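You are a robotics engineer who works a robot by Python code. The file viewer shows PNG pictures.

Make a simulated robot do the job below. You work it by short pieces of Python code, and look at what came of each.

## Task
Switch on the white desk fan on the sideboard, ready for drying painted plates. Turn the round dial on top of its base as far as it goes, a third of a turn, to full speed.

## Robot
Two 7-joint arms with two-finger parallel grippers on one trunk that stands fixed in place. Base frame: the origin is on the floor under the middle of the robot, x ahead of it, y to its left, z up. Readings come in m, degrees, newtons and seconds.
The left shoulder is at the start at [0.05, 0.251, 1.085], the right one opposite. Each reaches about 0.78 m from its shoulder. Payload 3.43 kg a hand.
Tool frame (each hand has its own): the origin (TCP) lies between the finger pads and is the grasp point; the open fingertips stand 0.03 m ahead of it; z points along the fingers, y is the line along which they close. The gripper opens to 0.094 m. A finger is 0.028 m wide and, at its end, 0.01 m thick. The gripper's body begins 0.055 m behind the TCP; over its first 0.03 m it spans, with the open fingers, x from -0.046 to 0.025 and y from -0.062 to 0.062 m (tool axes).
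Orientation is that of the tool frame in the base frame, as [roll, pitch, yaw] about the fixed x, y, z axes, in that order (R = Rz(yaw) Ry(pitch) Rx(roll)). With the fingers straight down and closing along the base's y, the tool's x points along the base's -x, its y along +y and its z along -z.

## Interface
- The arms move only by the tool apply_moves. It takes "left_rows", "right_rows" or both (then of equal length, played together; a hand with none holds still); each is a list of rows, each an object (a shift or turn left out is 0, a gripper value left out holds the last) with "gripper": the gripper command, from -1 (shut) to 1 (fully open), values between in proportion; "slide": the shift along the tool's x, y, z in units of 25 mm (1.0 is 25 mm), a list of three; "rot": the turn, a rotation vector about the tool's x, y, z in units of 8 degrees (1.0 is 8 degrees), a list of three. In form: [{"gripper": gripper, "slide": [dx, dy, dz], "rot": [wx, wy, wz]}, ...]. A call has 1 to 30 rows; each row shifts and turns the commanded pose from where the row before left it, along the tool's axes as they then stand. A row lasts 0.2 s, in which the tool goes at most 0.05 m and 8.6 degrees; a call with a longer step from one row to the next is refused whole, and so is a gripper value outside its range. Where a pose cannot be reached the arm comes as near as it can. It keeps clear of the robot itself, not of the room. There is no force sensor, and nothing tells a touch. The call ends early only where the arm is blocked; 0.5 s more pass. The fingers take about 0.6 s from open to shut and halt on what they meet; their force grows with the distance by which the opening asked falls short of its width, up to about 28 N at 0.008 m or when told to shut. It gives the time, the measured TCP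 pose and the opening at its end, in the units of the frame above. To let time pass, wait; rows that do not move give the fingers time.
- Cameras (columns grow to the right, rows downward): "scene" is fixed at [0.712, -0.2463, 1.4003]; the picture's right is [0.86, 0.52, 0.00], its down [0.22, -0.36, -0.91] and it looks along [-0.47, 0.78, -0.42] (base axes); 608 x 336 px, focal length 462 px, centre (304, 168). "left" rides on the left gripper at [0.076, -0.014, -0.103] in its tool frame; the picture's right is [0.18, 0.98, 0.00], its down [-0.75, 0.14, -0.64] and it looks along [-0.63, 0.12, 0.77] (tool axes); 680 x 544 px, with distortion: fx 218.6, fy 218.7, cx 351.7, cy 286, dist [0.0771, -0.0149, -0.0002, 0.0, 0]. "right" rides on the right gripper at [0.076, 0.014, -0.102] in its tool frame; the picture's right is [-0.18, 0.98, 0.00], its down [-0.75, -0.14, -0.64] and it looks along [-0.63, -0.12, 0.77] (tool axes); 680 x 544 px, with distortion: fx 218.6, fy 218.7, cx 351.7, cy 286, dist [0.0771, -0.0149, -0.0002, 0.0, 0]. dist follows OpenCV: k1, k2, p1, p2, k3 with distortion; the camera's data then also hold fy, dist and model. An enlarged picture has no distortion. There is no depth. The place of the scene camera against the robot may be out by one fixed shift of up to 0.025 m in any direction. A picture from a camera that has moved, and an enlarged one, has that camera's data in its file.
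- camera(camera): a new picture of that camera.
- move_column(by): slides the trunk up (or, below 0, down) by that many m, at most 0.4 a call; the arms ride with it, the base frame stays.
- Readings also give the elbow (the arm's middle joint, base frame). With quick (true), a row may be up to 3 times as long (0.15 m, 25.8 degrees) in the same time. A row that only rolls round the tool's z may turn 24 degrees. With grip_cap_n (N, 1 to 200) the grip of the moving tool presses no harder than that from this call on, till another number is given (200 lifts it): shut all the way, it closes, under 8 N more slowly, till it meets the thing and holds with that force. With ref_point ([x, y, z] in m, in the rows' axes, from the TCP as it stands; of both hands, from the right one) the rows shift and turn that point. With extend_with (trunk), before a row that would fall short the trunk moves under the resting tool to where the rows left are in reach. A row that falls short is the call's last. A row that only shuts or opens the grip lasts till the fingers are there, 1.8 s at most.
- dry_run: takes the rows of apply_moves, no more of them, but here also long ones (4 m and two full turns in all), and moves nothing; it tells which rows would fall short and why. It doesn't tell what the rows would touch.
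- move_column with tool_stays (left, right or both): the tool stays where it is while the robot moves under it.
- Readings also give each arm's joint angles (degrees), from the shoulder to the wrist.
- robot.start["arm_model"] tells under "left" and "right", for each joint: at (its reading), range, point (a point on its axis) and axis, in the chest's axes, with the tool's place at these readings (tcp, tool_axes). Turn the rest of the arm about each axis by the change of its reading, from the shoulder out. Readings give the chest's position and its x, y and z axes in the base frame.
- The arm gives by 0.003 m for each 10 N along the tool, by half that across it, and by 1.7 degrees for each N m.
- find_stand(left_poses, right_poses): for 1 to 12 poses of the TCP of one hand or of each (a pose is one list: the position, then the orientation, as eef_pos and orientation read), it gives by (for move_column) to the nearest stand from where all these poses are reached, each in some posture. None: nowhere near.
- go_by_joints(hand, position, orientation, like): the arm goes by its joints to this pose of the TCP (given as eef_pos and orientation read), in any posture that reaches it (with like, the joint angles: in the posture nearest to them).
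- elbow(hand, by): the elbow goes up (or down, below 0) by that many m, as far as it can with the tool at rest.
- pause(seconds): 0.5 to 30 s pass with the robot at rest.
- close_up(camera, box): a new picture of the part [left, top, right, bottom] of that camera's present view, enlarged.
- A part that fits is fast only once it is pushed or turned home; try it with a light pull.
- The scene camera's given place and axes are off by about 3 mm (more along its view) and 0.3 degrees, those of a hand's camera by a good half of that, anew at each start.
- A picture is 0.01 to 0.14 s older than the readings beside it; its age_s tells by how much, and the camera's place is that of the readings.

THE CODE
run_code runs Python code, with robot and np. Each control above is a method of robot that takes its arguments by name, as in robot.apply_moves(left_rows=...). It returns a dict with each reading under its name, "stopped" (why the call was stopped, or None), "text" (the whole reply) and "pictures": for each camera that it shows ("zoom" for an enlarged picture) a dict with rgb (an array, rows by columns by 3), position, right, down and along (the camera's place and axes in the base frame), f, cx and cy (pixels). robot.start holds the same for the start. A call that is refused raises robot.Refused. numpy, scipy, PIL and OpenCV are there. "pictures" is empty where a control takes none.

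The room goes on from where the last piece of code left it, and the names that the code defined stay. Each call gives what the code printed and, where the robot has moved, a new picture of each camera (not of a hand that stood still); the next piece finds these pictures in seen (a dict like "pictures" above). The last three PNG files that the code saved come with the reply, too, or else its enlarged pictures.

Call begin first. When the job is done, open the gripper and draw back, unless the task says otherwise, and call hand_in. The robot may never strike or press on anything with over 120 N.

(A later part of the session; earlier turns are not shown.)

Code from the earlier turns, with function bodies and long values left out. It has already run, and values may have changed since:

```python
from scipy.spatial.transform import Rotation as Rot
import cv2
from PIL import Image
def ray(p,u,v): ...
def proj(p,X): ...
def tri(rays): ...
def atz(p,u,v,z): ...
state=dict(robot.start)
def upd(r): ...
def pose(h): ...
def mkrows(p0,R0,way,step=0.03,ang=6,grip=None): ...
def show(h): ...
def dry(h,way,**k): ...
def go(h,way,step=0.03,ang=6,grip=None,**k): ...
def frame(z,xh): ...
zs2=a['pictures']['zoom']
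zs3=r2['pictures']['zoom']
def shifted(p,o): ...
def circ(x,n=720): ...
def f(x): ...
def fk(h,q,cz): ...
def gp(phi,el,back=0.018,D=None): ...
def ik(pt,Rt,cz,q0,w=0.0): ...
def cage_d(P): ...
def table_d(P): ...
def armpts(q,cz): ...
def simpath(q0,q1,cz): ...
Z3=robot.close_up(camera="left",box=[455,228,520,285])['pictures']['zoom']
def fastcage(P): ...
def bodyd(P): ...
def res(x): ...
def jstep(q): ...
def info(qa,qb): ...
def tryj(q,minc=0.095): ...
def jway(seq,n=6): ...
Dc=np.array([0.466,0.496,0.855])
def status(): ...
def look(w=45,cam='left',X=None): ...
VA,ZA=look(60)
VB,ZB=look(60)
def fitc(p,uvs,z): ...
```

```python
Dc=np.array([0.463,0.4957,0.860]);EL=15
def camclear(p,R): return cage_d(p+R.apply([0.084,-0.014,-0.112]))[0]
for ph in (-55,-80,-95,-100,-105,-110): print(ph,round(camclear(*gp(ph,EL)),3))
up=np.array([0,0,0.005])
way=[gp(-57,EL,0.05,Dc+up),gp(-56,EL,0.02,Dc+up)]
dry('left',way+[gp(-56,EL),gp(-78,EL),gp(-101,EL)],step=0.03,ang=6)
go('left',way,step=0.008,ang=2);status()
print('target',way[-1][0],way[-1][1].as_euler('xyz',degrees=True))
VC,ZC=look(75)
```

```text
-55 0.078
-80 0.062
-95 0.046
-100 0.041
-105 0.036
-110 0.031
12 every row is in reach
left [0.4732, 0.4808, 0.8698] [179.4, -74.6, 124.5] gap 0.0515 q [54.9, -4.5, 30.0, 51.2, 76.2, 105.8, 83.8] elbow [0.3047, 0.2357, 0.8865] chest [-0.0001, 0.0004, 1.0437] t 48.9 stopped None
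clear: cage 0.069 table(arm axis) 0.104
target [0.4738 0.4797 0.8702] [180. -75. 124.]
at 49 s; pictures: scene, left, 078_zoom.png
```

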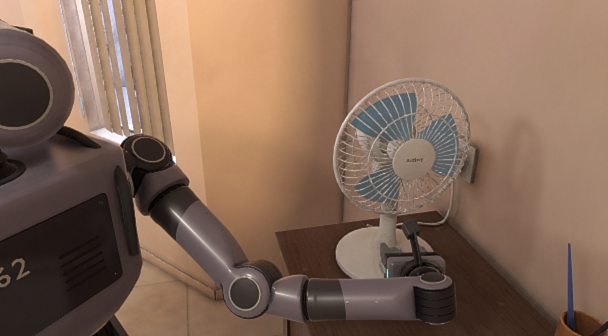

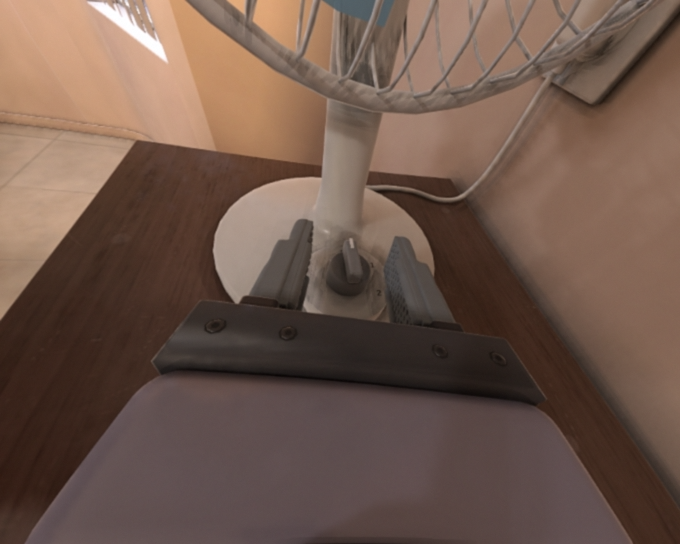

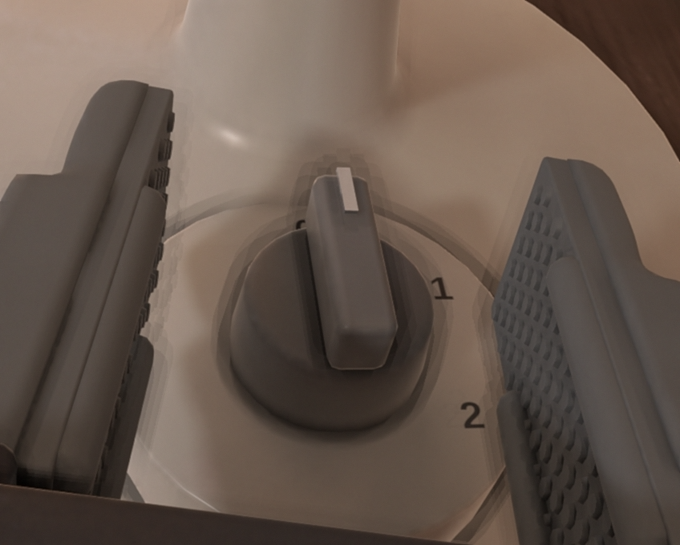

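```python
def overlay(Z,name,ang=None):
    im=np.ascontiguousarray(Z['rgb']).copy();p,R=pose('left');g=state['left_finger_gap']/2
    t=np.linspace(0,2*np.pi,60)
    def poly(P,c,closed=True): cv2.polylines(im,[np.round(proj(Z,P)).astype(np.int32)],closed,c,1,cv2.LINE_AA)
    for z,rad in ((0.840,0.0155),(0.854,0.0148),(0.840,0.0347)): poly(np.c_[Dc[0]+rad*np.cos(t),Dc[1]+rad*np.sin(t),z+0*t],(0,255,0))
    for s_ in (-1,1): poly(p+R.apply([[0.014,s_*g,0.03],[-0.014,s_*g,0.03],[-0.014,s_*g,-0.01],[0.014,s_*g,-0.01]]),(255,255,0))
    if ang is not None:
        a_=np.radians(ang);poly(np.array([[Dc[0],Dc[1],0.8665],[Dc[0]+0.0155*np.cos(a_),Dc[1]+0.0155*np.sin(a_),0.8665]]),(255,0,0),False)
    Image.fromarray(im).save(name)
overlay(ZC,'ov.png',133.6)
print('2',tri([ray(ZA,436,316),ray(ZB,457,408),ray(ZC,472,415)]))
print('1',tri([ray(ZB,438,287),ray(ZC,442,289)]))
print('mi',tri([ray(ZA,304,189),ray(ZB,337,166),ray(ZC,351,211)]))
p,R=pose('left')
for uv,s_ in (((173,90),-1),((545,157),1),((492,316),1)):
    o,d=ray(ZC,*uv);o=R.inv().apply(o-p);d=R.inv().apply(d);print(o+d*(0.03-o[2])/d[2])
```

```text
2 (array([0.4884, 0.5029, 0.8397]), [np.float64(0.00014606627073725643), np.float64(0.00039568896245621623), np.float64(0.0005178400726475445)])
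1 (array([0.4713, 0.5179, 0.8437]), [np.float64(0.0002630840128212798), np.float64(0.00026308401282127455)])
mi (array([0.4589, 0.5003, 0.867 ]), [np.float64(0.00023437414390248206), np.float64(0.0004942311575978037), np.float64(0.0006776175490197309)])
[ 0.0142 -0.0281  0.03  ]
[0.014  0.0266 0.03  ]
[-0.0154  0.0269  0.03  ]
at 49 s; pictures: ov.png
```

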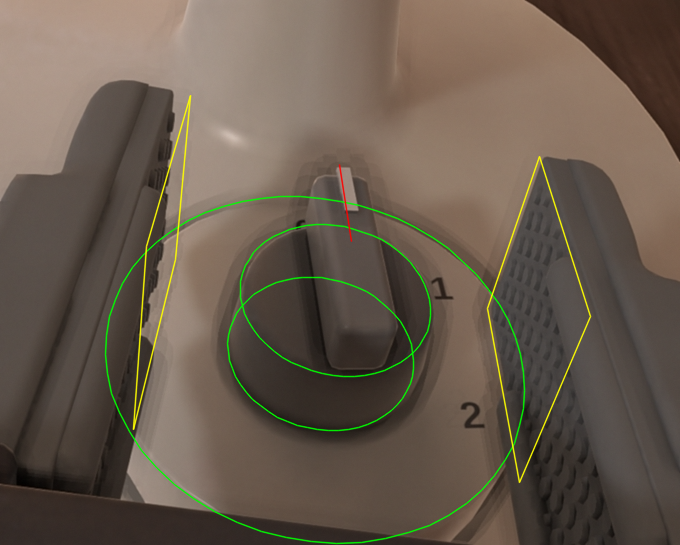

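```python
Dc=np.array([0.4637,0.4962,0.860])
go('left',[gp(-56,EL)],step=0.003,ang=2)
print('target',gp(-56,EL)[0])
r=upd(robot.apply_moves(left_rows=[{'gripper':-1}],grip_cap_n=12));show('left')
r=upd(robot.pause(seconds=0.5));show('left')
VD,ZD=look(75)
```

```text
left [0.4731, 0.481, 0.8647] [-178.9, -75.2, 122.7] gap 0.0515 q [54.7, -4.2, 30.2, 50.0, 76.1, 105.8, 84.4] elbow [0.3019, 0.2386, 0.8864] chest [-0.0001, 0.0004, 1.0437] t 49.6 stopped None
target [0.4734 0.4818 0.8647]
left [0.4753, 0.4815, 0.8646] [-179.2, -75.2, 123.2] gap 0.0302 q [55.0, -4.1, 30.2, 49.5, 76.2, 105.8, 84.8] elbow [0.3048, 0.2412, 0.887] chest [0.0001, 0.0005, 1.0436] t 51.3 stopped None
left [0.4753, 0.4815, 0.8646] [-179.2, -75.2, 123.2] gap 0.0302 q [55.0, -4.1, 30.2, 49.5, 76.2, 105.8, 84.8] elbow [0.3048, 0.2412, 0.887] chest [0.0001, 0.0005, 1.0437] t 51.8 stopped None
at 52 s; pictures: scene, left, 084_zoom.png
```

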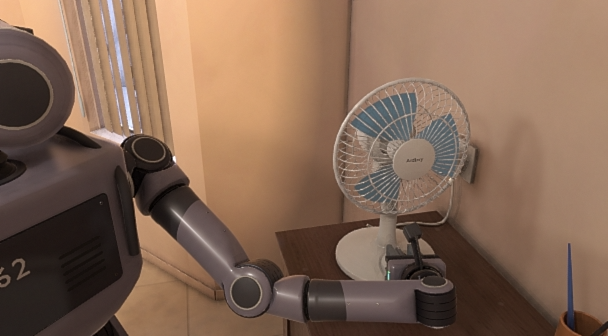

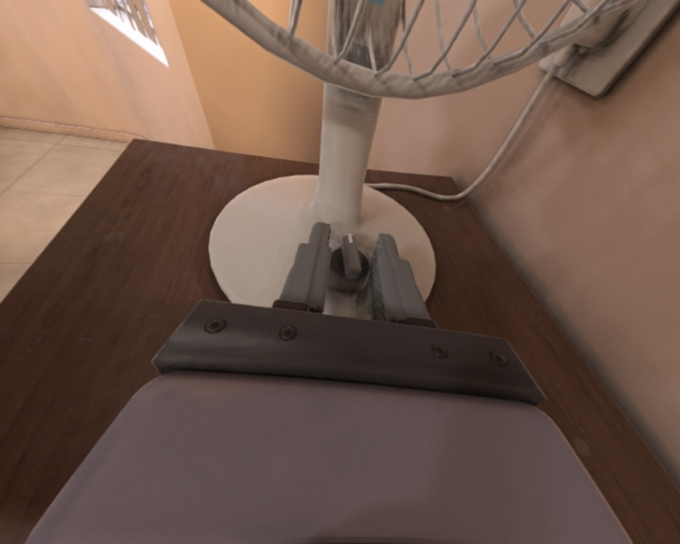

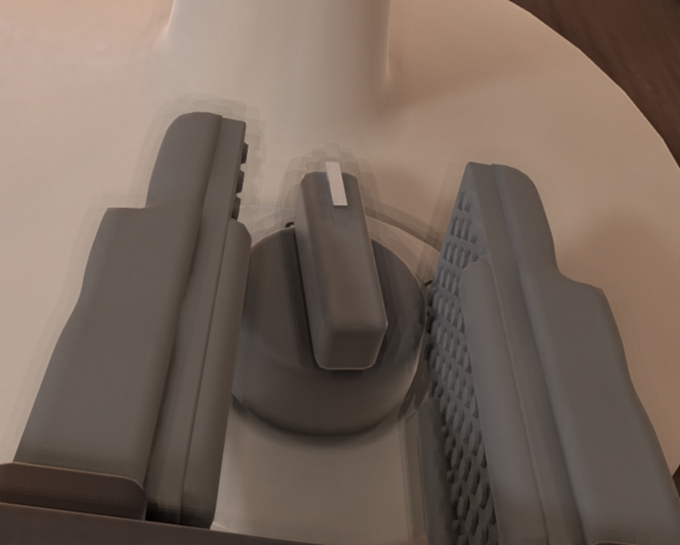

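```python
def arc(deg,ax,dstep=3):
    p,R=pose('left');n=int(np.ceil(abs(deg)/dstep));c=np.array([ax[0],ax[1],p[2]])
    return [(c+Rot.from_euler('z',deg*i/n,degrees=True).apply(p-c),Rot.from_euler('z',deg*i/n,degrees=True)*R) for i in range(1,n+1)]
def azim():
    z=pose('left')[1].apply([0,0,1]);return np.degrees(np.arctan2(-z[1],-z[0]))
def mark(Z,zt=0.867):
    # the white mark: bright pixels that lie near the ridge top
    im=Z['rgb'].astype(float).mean(2);c=proj(Z,[0.463,0.4957,zt])[0];out=[]
    for a_ in np.arange(-20,160,1.0):
        P=np.array([[0.4635+r_*np.cos(np.radians(a_)),0.496+r_*np.sin(np.radians(a_)),zt] for r_ in np.linspace(0.008,0.0135,8)])
        uv=np.round(proj(Z,P)).astype(int);out.append(im[uv[:,1],uv[:,0]].mean())
    return np.arange(-20,160,1.0)[int(np.argmax(np.convolve(out,np.ones(7)/7,'same')))]
AX=np.array([0.4647,0.4969]);S_before=seen['scene']
print('before',azim(),mark(ZD))
go('left',arc(-20,AX),step=0.01,ang=4);status()
VE,ZE=look(75);print('azim',azim(),'mark',mark(ZE))
```

```text
before -55.97255169823482 135.0
left [0.4683, 0.4779, 0.8659] [-179.3, -75.2, 103.2] gap 0.0302 q [40.6, -11.7, 25.9, 76.9, 80.4, 86.6, 68.5] elbow [0.2545, 0.1968, 0.8344] chest [0.0001, 0.0005, 1.0436] t 53.5 stopped None
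clear: cage 0.063 table(arm axis) 0.085
azim -76.0759819662181 mark 118.0
at 53 s; pictures: scene, left, 088_zoom.png
```

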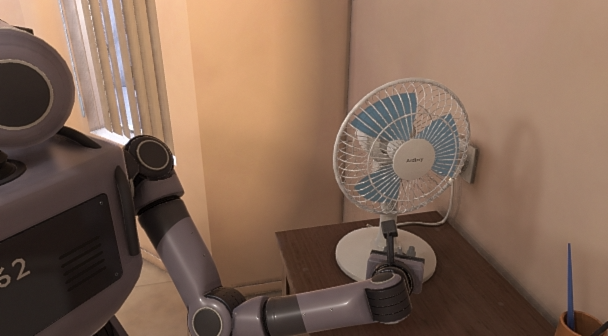

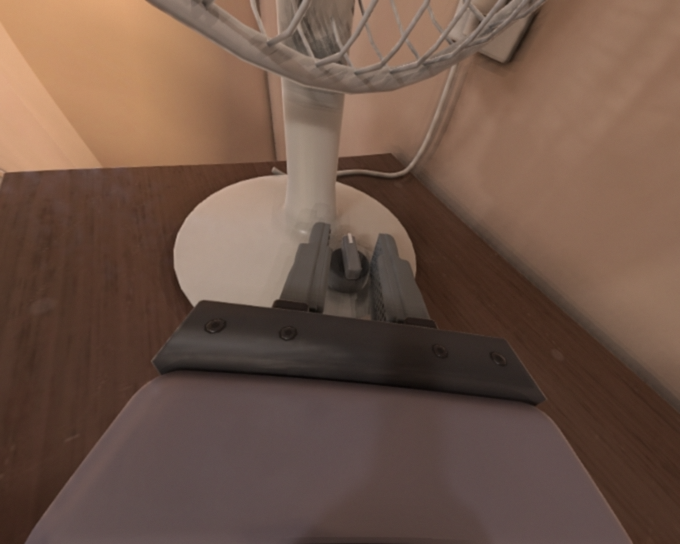

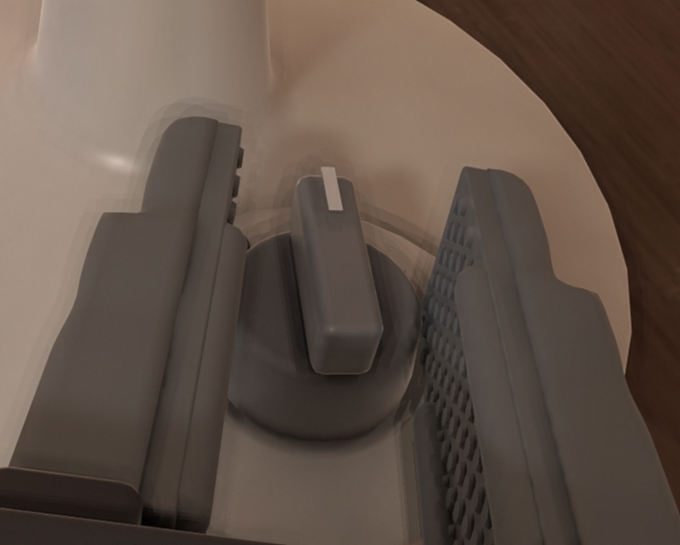

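```python
go('left',arc(-13,AX),step=0.01,ang=4);status()
if table_d(armpts(state['left_joint angles'],state['chest position'][2])[:17]).min()>0.068:
    go('left',arc(-12,AX),step=0.01,ang=4);status()
print('cam',camclear(*pose('left')))
VE,ZE=look(75);print('azim',azim(),'mark',mark(ZE))
```

```text
left [0.4637, 0.4783, 0.8651] [-179.0, -75.2, 90.1] gap 0.0302 q [31.5, -12.3, 21.5, 90.8, 90.0, 77.1, 58.5] elbow [0.2209, 0.1948, 0.8066] chest [-0.0001, 0.0004, 1.0441] t 54.7 stopped None
clear: cage 0.051 table(arm axis) 0.082
left [0.4605, 0.4787, 0.8644] [-178.9, -74.9, 78.3] gap 0.0302 q [23.6, -9.6, 17.4, 101.8, 103.2, 71.6, 49.1] elbow [0.1818, 0.2089, 0.7854] chest [0.0, 0.0004, 1.0441] t 55.9 stopped None
clear: cage 0.040 table(arm axis) 0.086
cam 0.04057379609807475
azim -100.56067183423957 mark 92.0
at 57 s; pictures: scene, left, 093_zoom.png
```

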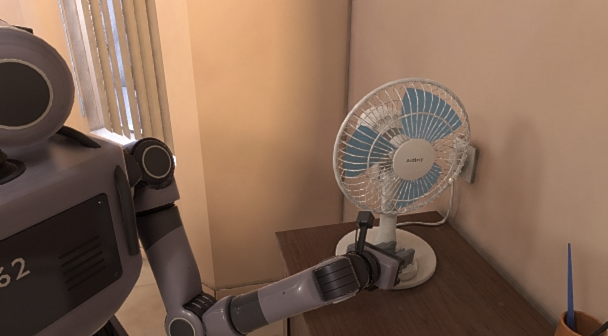

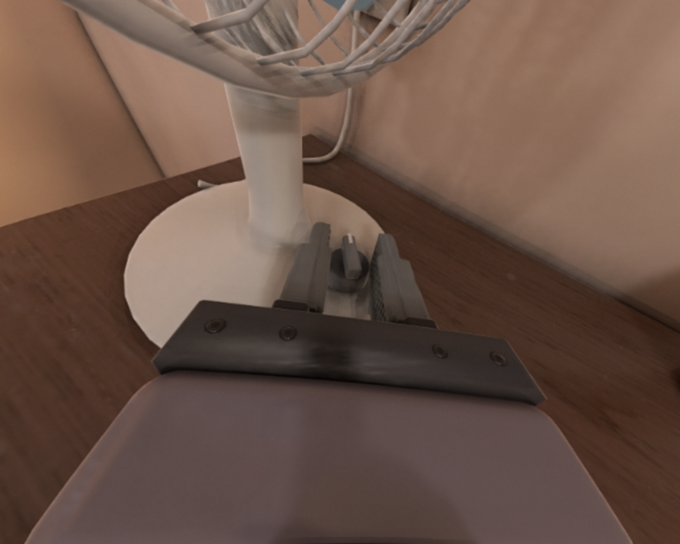

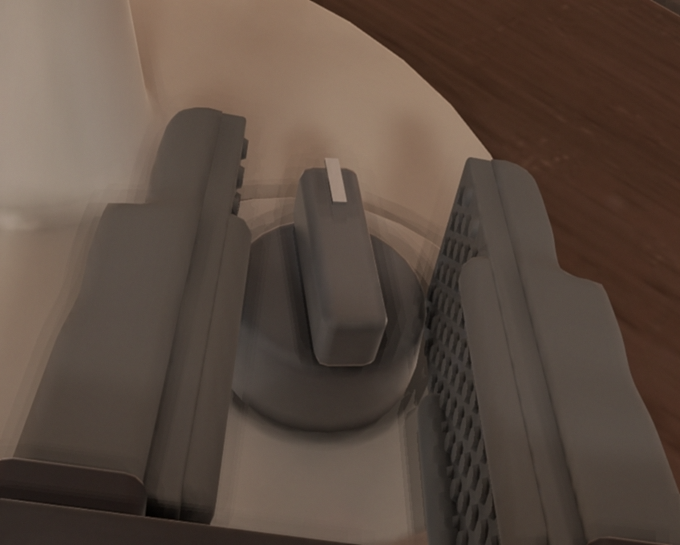

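```python
upd(robot.apply_moves(left_rows=[{'gripper':0.05}]));show('left')
Dc=np.array([0.4645,0.4967,0.860])
go('left',[gp(a_,EL) for a_ in np.linspace(-97,-56,11)],step=0.01,ang=5);status()
VF,ZF=look(75);print('azim',azim(),'mark',mark(ZF))
```

```text
left [0.4605, 0.4787, 0.8643] [-178.9, -74.9, 78.2] gap 0.0491 q [23.6, -9.6, 17.4, 101.8, 103.2, 71.6, 49.1] elbow [0.1818, 0.2089, 0.7854] chest [-0.0001, 0.0004, 1.0442] t 59.4 stopped None
left [0.4714, 0.4813, 0.8654] [179.3, -75.5, 124.6] gap 0.0491 q [53.7, -3.4, 27.7, 51.0, 78.1, 106.5, 84.1] elbow [0.2974, 0.2404, 0.8829] chest [-0.0001, 0.0003, 1.0434] t 62.2 stopped None
clear: cage 0.072 table(arm axis) 0.098
azim -56.12302781258868 mark 97.0
at 63 s; pictures: scene, left, 098_zoom.png
```

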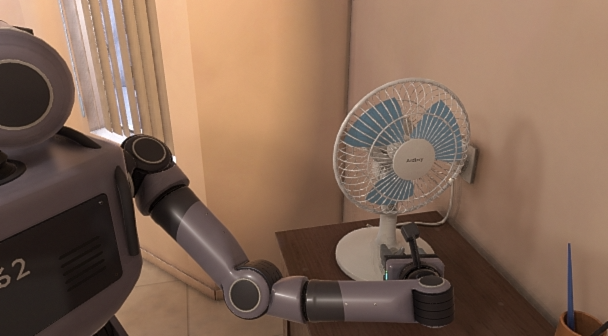

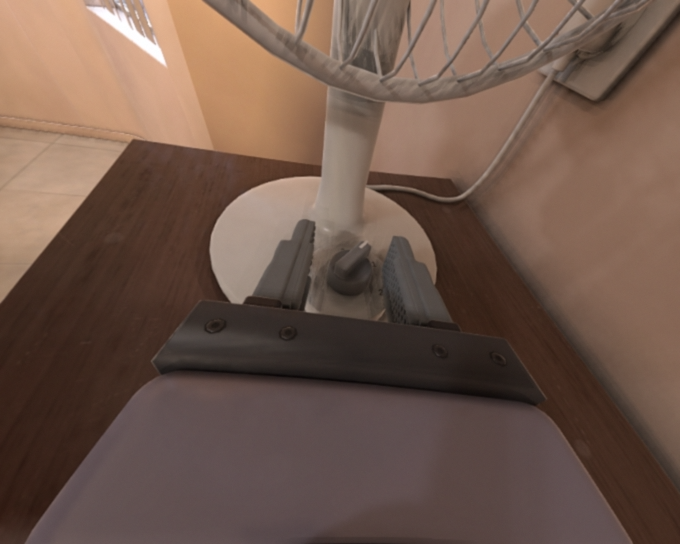

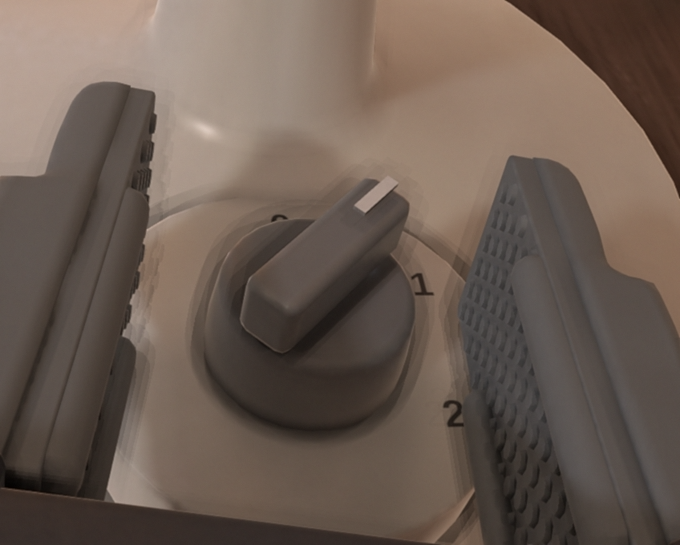

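```python
def ang2(Z,a_,b_,z=0.867):
    d=atz(Z,*b_,z)-atz(Z,*a_,z);return np.degrees(np.arctan2(d[1],d[0]))
print('ridge',ang2(ZF,(275,296),(392,180)),'2 at',atz(ZF,454,413,0.840),'knob',fitc(ZF,[(205,335),(222,390),(265,420),(315,428),(365,415),(395,385)],0.840))
go('left',[gp(-56,EL)],step=0.003,ang=2)
upd(robot.apply_moves(left_rows=[{'gripper':-1}],grip_cap_n=12));upd(robot.pause(seconds=0.5));show('left')
def axis_now():
    p,R=pose('left');y=R.apply([0,1,0])[:2];y/=np.linalg.norm(y);c=np.array([0.4642,0.4965])
    return c+y*((p[:2]-c)@y)
AX=axis_now();print(AX)
if 0.027<state['left_finger_gap']<0.034:
    go('left',arc(-42,AX),step=0.01,ang=4);status()
VE,ZE=look(75);print('azim',azim(),'mark',mark(ZE))
```

```text
ridge 92.38905134801848 2 at [0.4875 0.5026 0.84  ] knob (array([0.462 , 0.4963]), np.float64(0.015814750055094456))
left [0.4747, 0.4832, 0.8634] [179.3, -74.9, 124.9] gap 0.0491 q [55.0, -2.8, 28.2, 48.6, 78.7, 106.8, 85.4] elbow [0.3037, 0.2485, 0.8889] chest [-0.0001, 0.0004, 1.0434] t 65.7 stopped None
left [0.4733, 0.4833, 0.8638] [179.9, -74.8, 124.2] gap 0.0304 q [54.5, -3.1, 28.1, 49.4, 78.6, 106.7, 84.9] elbow [0.3048, 0.2457, 0.8856] chest [-0.0003, 0.0003, 1.0434] t 68.2 stopped None
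[0.4643 0.4966]
left [0.4625, 0.4788, 0.8639] [-179.3, -74.6, 81.9] gap 0.0304 q [26.3, -11.1, 19.3, 98.6, 99.1, 72.4, 51.5] elbow [0.1981, 0.2031, 0.7908] chest [-0.0001, -0.0006, 1.0443] t 71.4 stopped None
clear: cage 0.041 table(arm axis) 0.086
azim -97.37393351880671 mark 52.0
at 72 s; pictures: scene, left, 105_zoom.png
```

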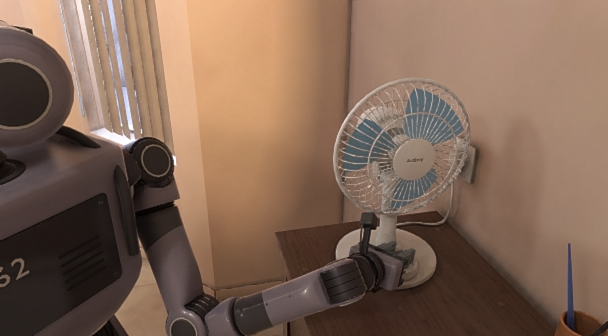

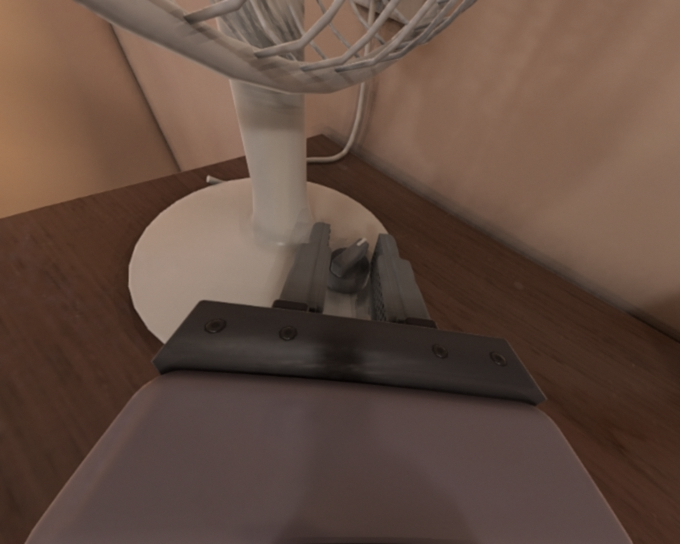

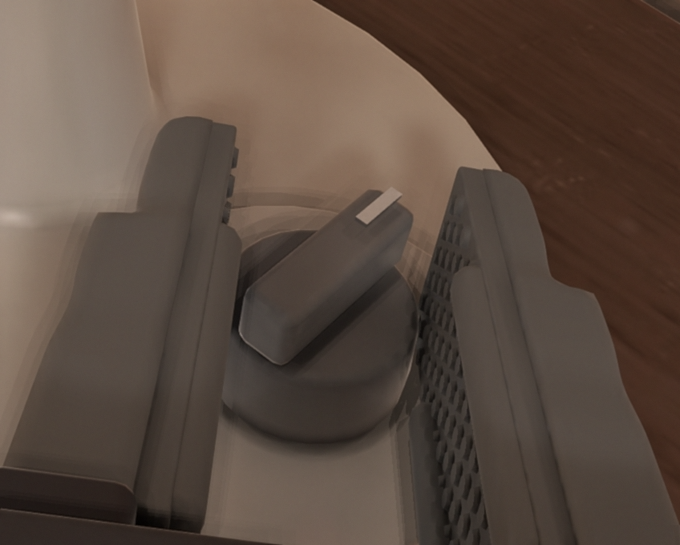

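```python
print('ridge',ang2(ZE,(277,307),(397,191)))
upd(robot.apply_moves(left_rows=[{'gripper':0.05}]))
Dc=np.array([0.4642,0.4965,0.860])
go('left',[gp(a_,EL) for a_ in np.linspace(-94,-56,10)],step=0.01,ang=5);status()
VF,ZF=look(75);print('azim',azim(),'mark',mark(ZF))
```

```text
ridge 50.82804253351781
left [0.4747, 0.4832, 0.8646] [-179.3, -75.1, 123.0] gap 0.0494 q [54.4, -2.7, 27.1, 49.3, 79.3, 107.0, 84.5] elbow [0.2997, 0.2437, 0.8867] chest [0.0001, 0.0005, 1.0451] t 77.6 stopped None
clear: cage 0.072 table(arm axis) 0.101
azim -56.27564687360195 mark 44.0
at 78 s; pictures: scene, left, 110_zoom.png
```

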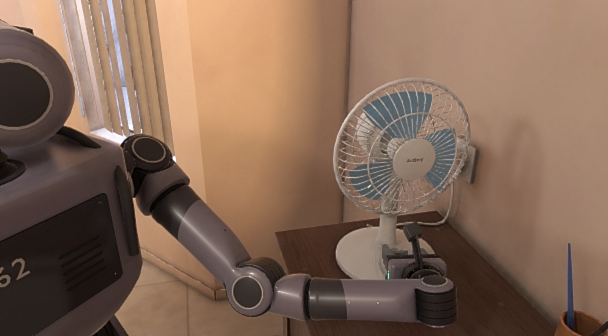

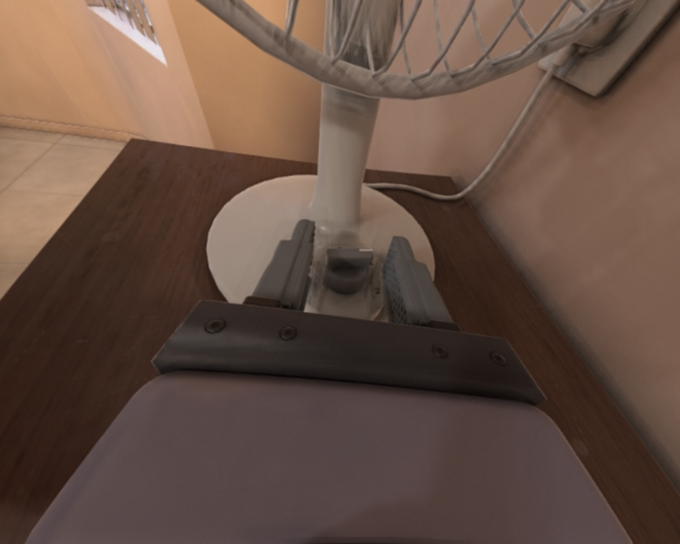

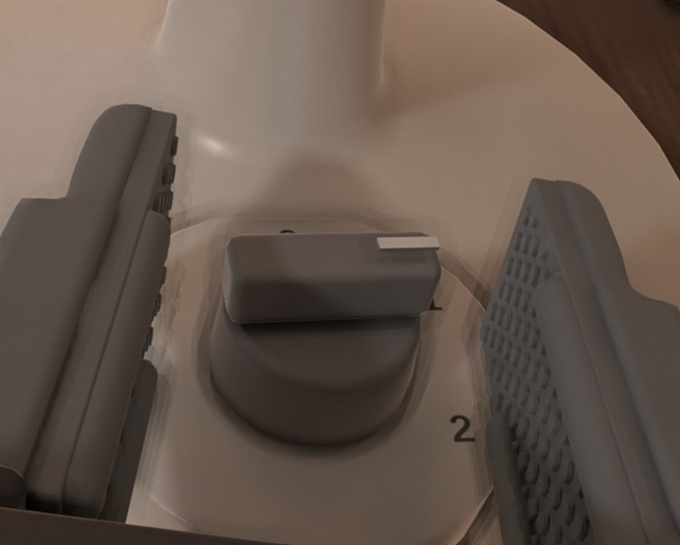

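```python
print('ridge',ang2(ZF,(378,243),(438,242)),'2 at',atz(ZF,463,429,0.840))
upd(robot.apply_moves(left_rows=[{'gripper':-1}],grip_cap_n=10));upd(robot.pause(seconds=0.5));show('left')
AX=axis_now();print(AX)
if 0.027<state['left_finger_gap']<0.035:
    go('left',arc(-32,AX),step=0.01,ang=4);status()
VE,ZE=look(75);print('azim',azim(),'mark',mark(ZE))
```

```text
ridge 47.35611013696778 2 at [0.4892 0.5014 0.84  ]
left [0.4742, 0.4828, 0.8646] [-179.2, -75.0, 123.4] gap 0.0316 q [54.5, -2.6, 27.2, 49.1, 79.3, 107.3, 84.7] elbow [0.3019, 0.2468, 0.8852] chest [-0.0001, 0.0004, 1.0451] t 80.0 stopped None
[0.4647 0.4968]
left [0.4652, 0.4795, 0.8652] [-179.8, -74.6, 91.9] gap 0.0316 q [32.6, -12.0, 21.7, 89.7, 90.0, 78.3, 58.9] elbow [0.2217, 0.1981, 0.8065] chest [-0.0002, 0.0004, 1.045] t 82.5 stopped None
clear: cage 0.050 table(arm axis) 0.084
azim -87.89255171480823 mark 101.0
at 83 s; pictures: scene, left, 116_zoom.png
```

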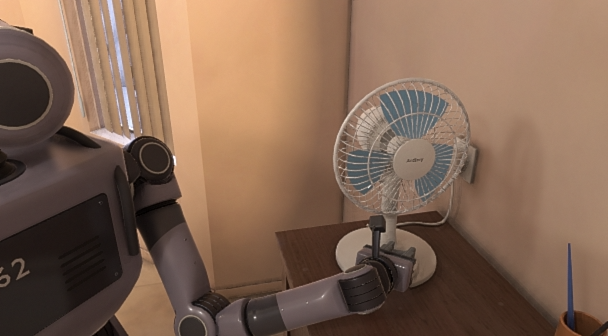

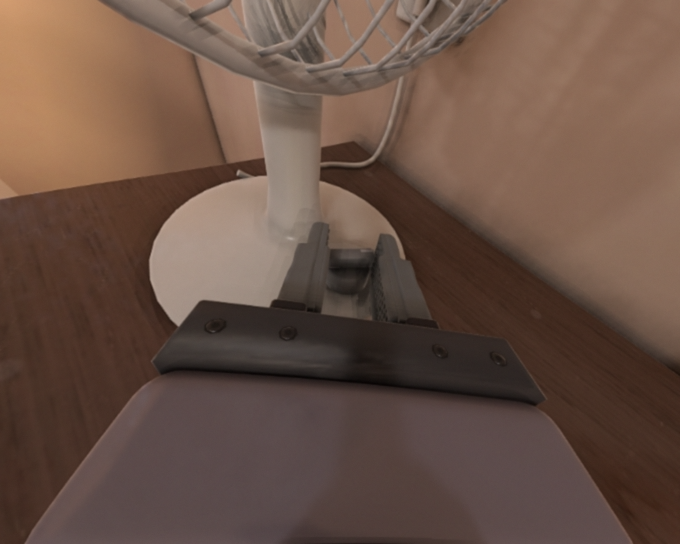

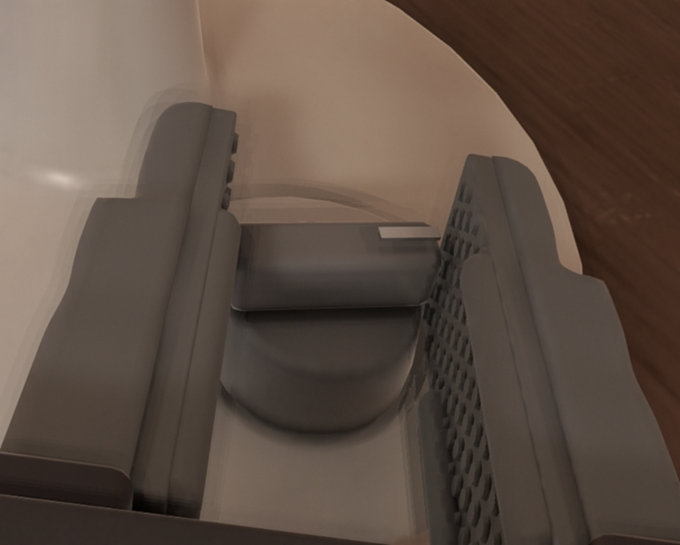

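```python
print('ridge',ang2(ZE,(380,233),(438,232)))
go('left',arc(-6,AX,1.5),step=0.01,ang=2);status()
VG,ZG=look(75);print('azim',azim())
```

```text
ridge 15.891861711200887
left [0.463, 0.4792, 0.866] [-179.5, -74.6, 85.7] gap 0.0316 q [28.3, -10.4, 18.9, 95.4, 96.4, 75.7, 54.4] elbow [0.2056, 0.2066, 0.7925] chest [-0.0002, 0.0003, 1.0446] t 86.5 stopped None
clear: cage 0.044 table(arm axis) 0.084
azim -93.78138012602828
at 87 s; pictures: scene, left, 120_zoom.png
```

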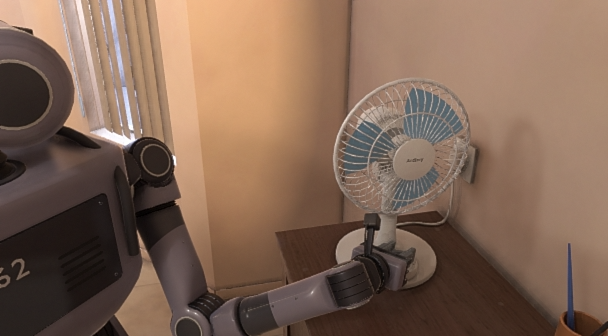

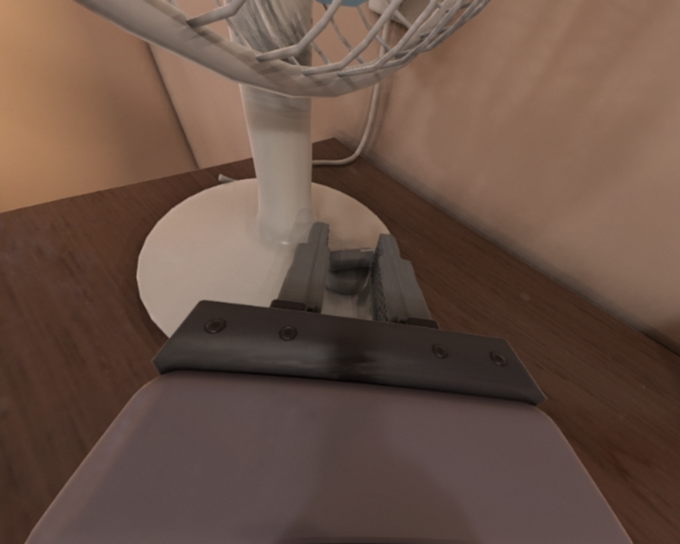

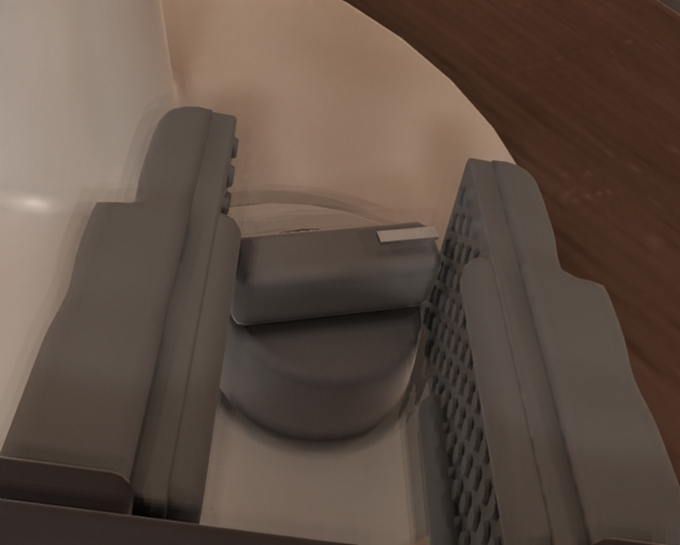

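```python
print('ridge',ang2(ZG,(378,237),(437,232)))
upd(robot.apply_moves(left_rows=[{'gripper':0.15}]));show('left')
a0=azim()
go('left',[gp(a0,EL,0.04,Dc+[0,0,0.004]),gp(a0,18,0.085,Dc+[0,0,0.004])],step=0.012,ang=3);status()
VH,ZH=look(55)
```

```text
ridge 14.677853994173756
left [0.4643, 0.4787, 0.8644] [-179.5, -74.9, 85.3] gap 0.0537 q [28.2, -10.3, 19.0, 95.4, 96.8, 75.2, 54.2] elbow [0.2056, 0.2066, 0.7925] chest [0.0001, 0.0005, 1.0446] t 90.1 stopped None
left [0.4593, 0.4181, 0.8905] [179.2, -71.9, 86.3] gap 0.0537 q [27.9, -11.6, 7.6, 100.4, 96.9, 88.2, 51.2] elbow [0.2023, 0.1952, 0.7949] chest [-0.0, -0.0005, 1.0429] t 92.0 stopped None
clear: cage 0.072 table(arm axis) 0.117
at 93 s; pictures: scene, left, 125_zoom.png
```

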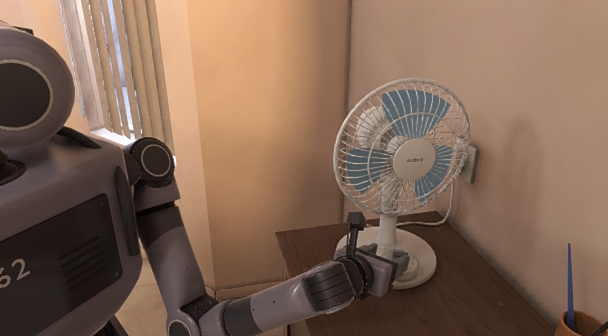

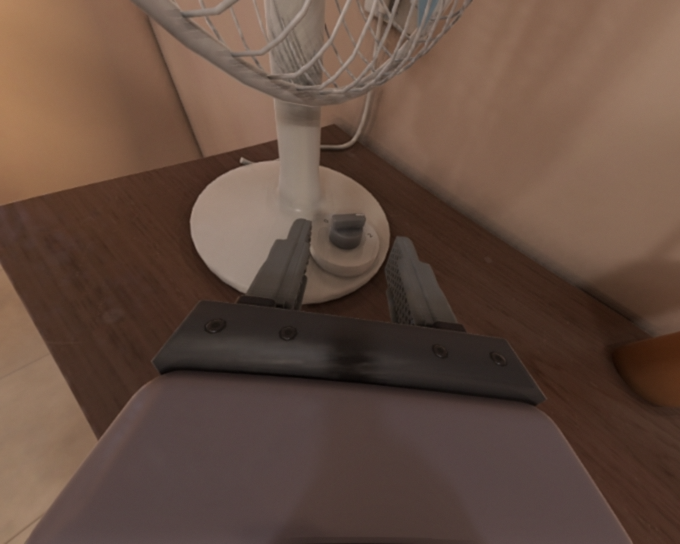

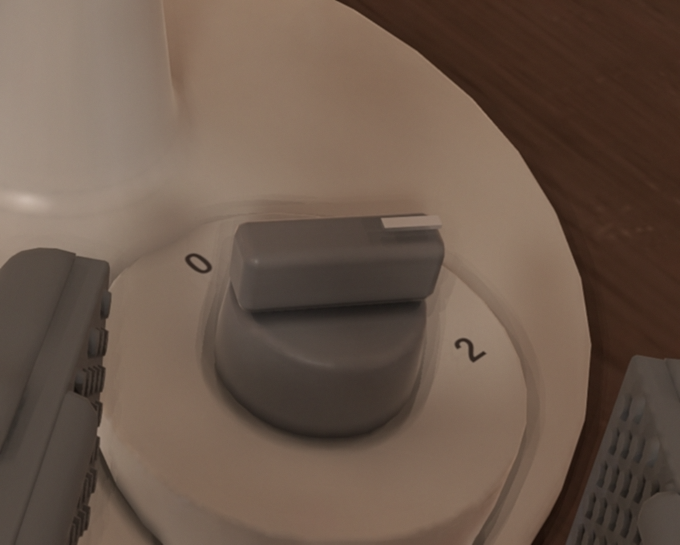

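```python
print('now: ridge foot edge',ang2(ZH,(245,311),(422,301),0.8545),'top edge',ang2(ZH,(245,223),(420,214),0.866),'mark',ang2(ZH,(383,222),(440,220)))
print('start: ridge foot edge',ang2(ZA,(378,319),(246,242),0.8545),'mark',ang2(ZA,(304,189),(261,165)))
c,_=fitc(ZH,[(216,360),(235,400),(275,426),(325,436),(375,426),(410,395)],0.840)
for n,uv in (('0',(198,263)),('2',(470,349))):
    X=atz(ZH,*uv,0.840);print(n,X,np.degrees(np.arctan2(X[1]-c[1],X[0]-c[0])))
print('start 0',atz(ZA,183,267,0.84),'2',atz(ZA,436,316,0.84))
way=[gp(-100,18,0.13,Dc+[0,0,0.01]),(np.array([0.50,0.27,0.96]),gp(-125,18)[1])]
d=dry('left',way)
if 'every row' in d['text']:
    go('left',way,step=0.025,ang=5,grip=1);status()
    upd(robot.move_column(by=0.04))
    upd(robot.pause(seconds=3))
    ims=[robot.close_up(camera='scene',box=[290,60,510,310])['pictures']['zoom']['rgb']]
    upd(robot.pause(seconds=0.5));ims.append(robot.close_up(camera='scene',box=[290,60,510,310])['pictures']['zoom']['rgb'])
    Image.fromarray(np.hstack([zs3['rgb'][:,200:460]]+[i[:,200:460] for i in ims])).save('cmp.png')
    zz=robot.close_up(camera='scene',box=[375,238,425,282])['pictures']['zoom']['rgb']
    Image.fromarray(np.hstack([zs2['rgb'][:,130:480],zz[:,130:480]])).save('cmp2.png')
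```

```text
now: ridge foot edge 13.794086973176663 top edge 14.879771733067116 mark 13.521204303006435
start: ridge foot edge 136.172962518354 mark 136.97715068408078
0 [0.4435 0.5161 0.84  ] 136.39932135504884
2 [0.4884 0.504  0.84  ] 13.466219691533253
start 0 [0.4438 0.5146 0.84  ] 2 [0.4881 0.5026 0.84  ]
7 every row is in reach
left [0.4996, 0.2681, 0.9602] [-178.8, -72.0, 54.1] gap 0.0937 q [31.2, -10.1, -18.3, 109.4, 112.5, 96.9, 36.9] elbow [0.2168, 0.1956, 0.8043] chest [-0.0, -0.0005, 1.0432] t 97.1 stopped None
clear: cage 0.173 table(arm axis) 0.176
at 103 s; pictures: scene, right, left, cmp.png, cmp2.png
```

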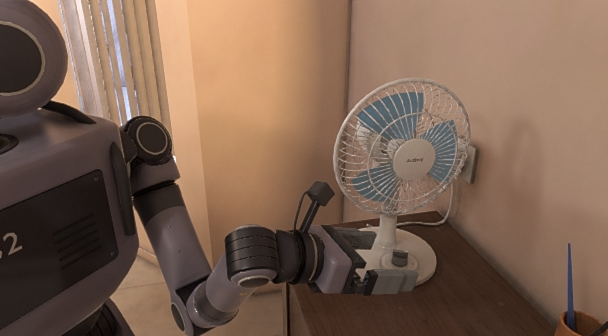

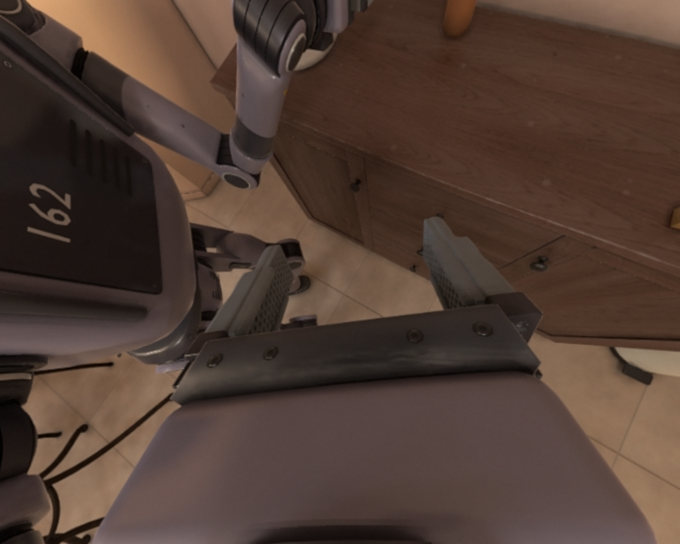

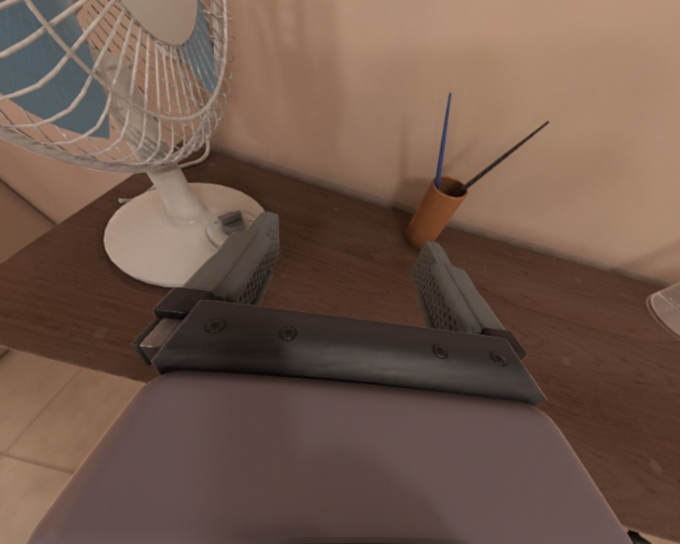

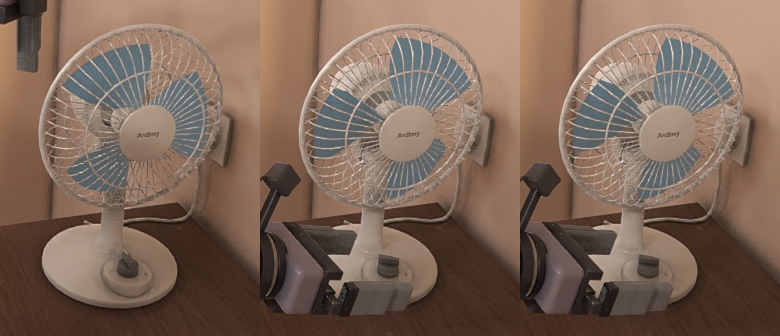

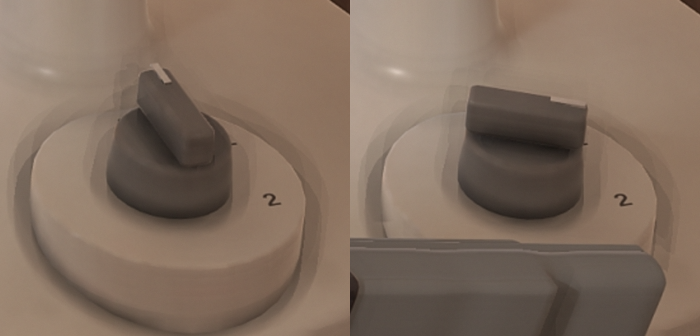

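Request:
hand_in()

```text
Handed in.
```

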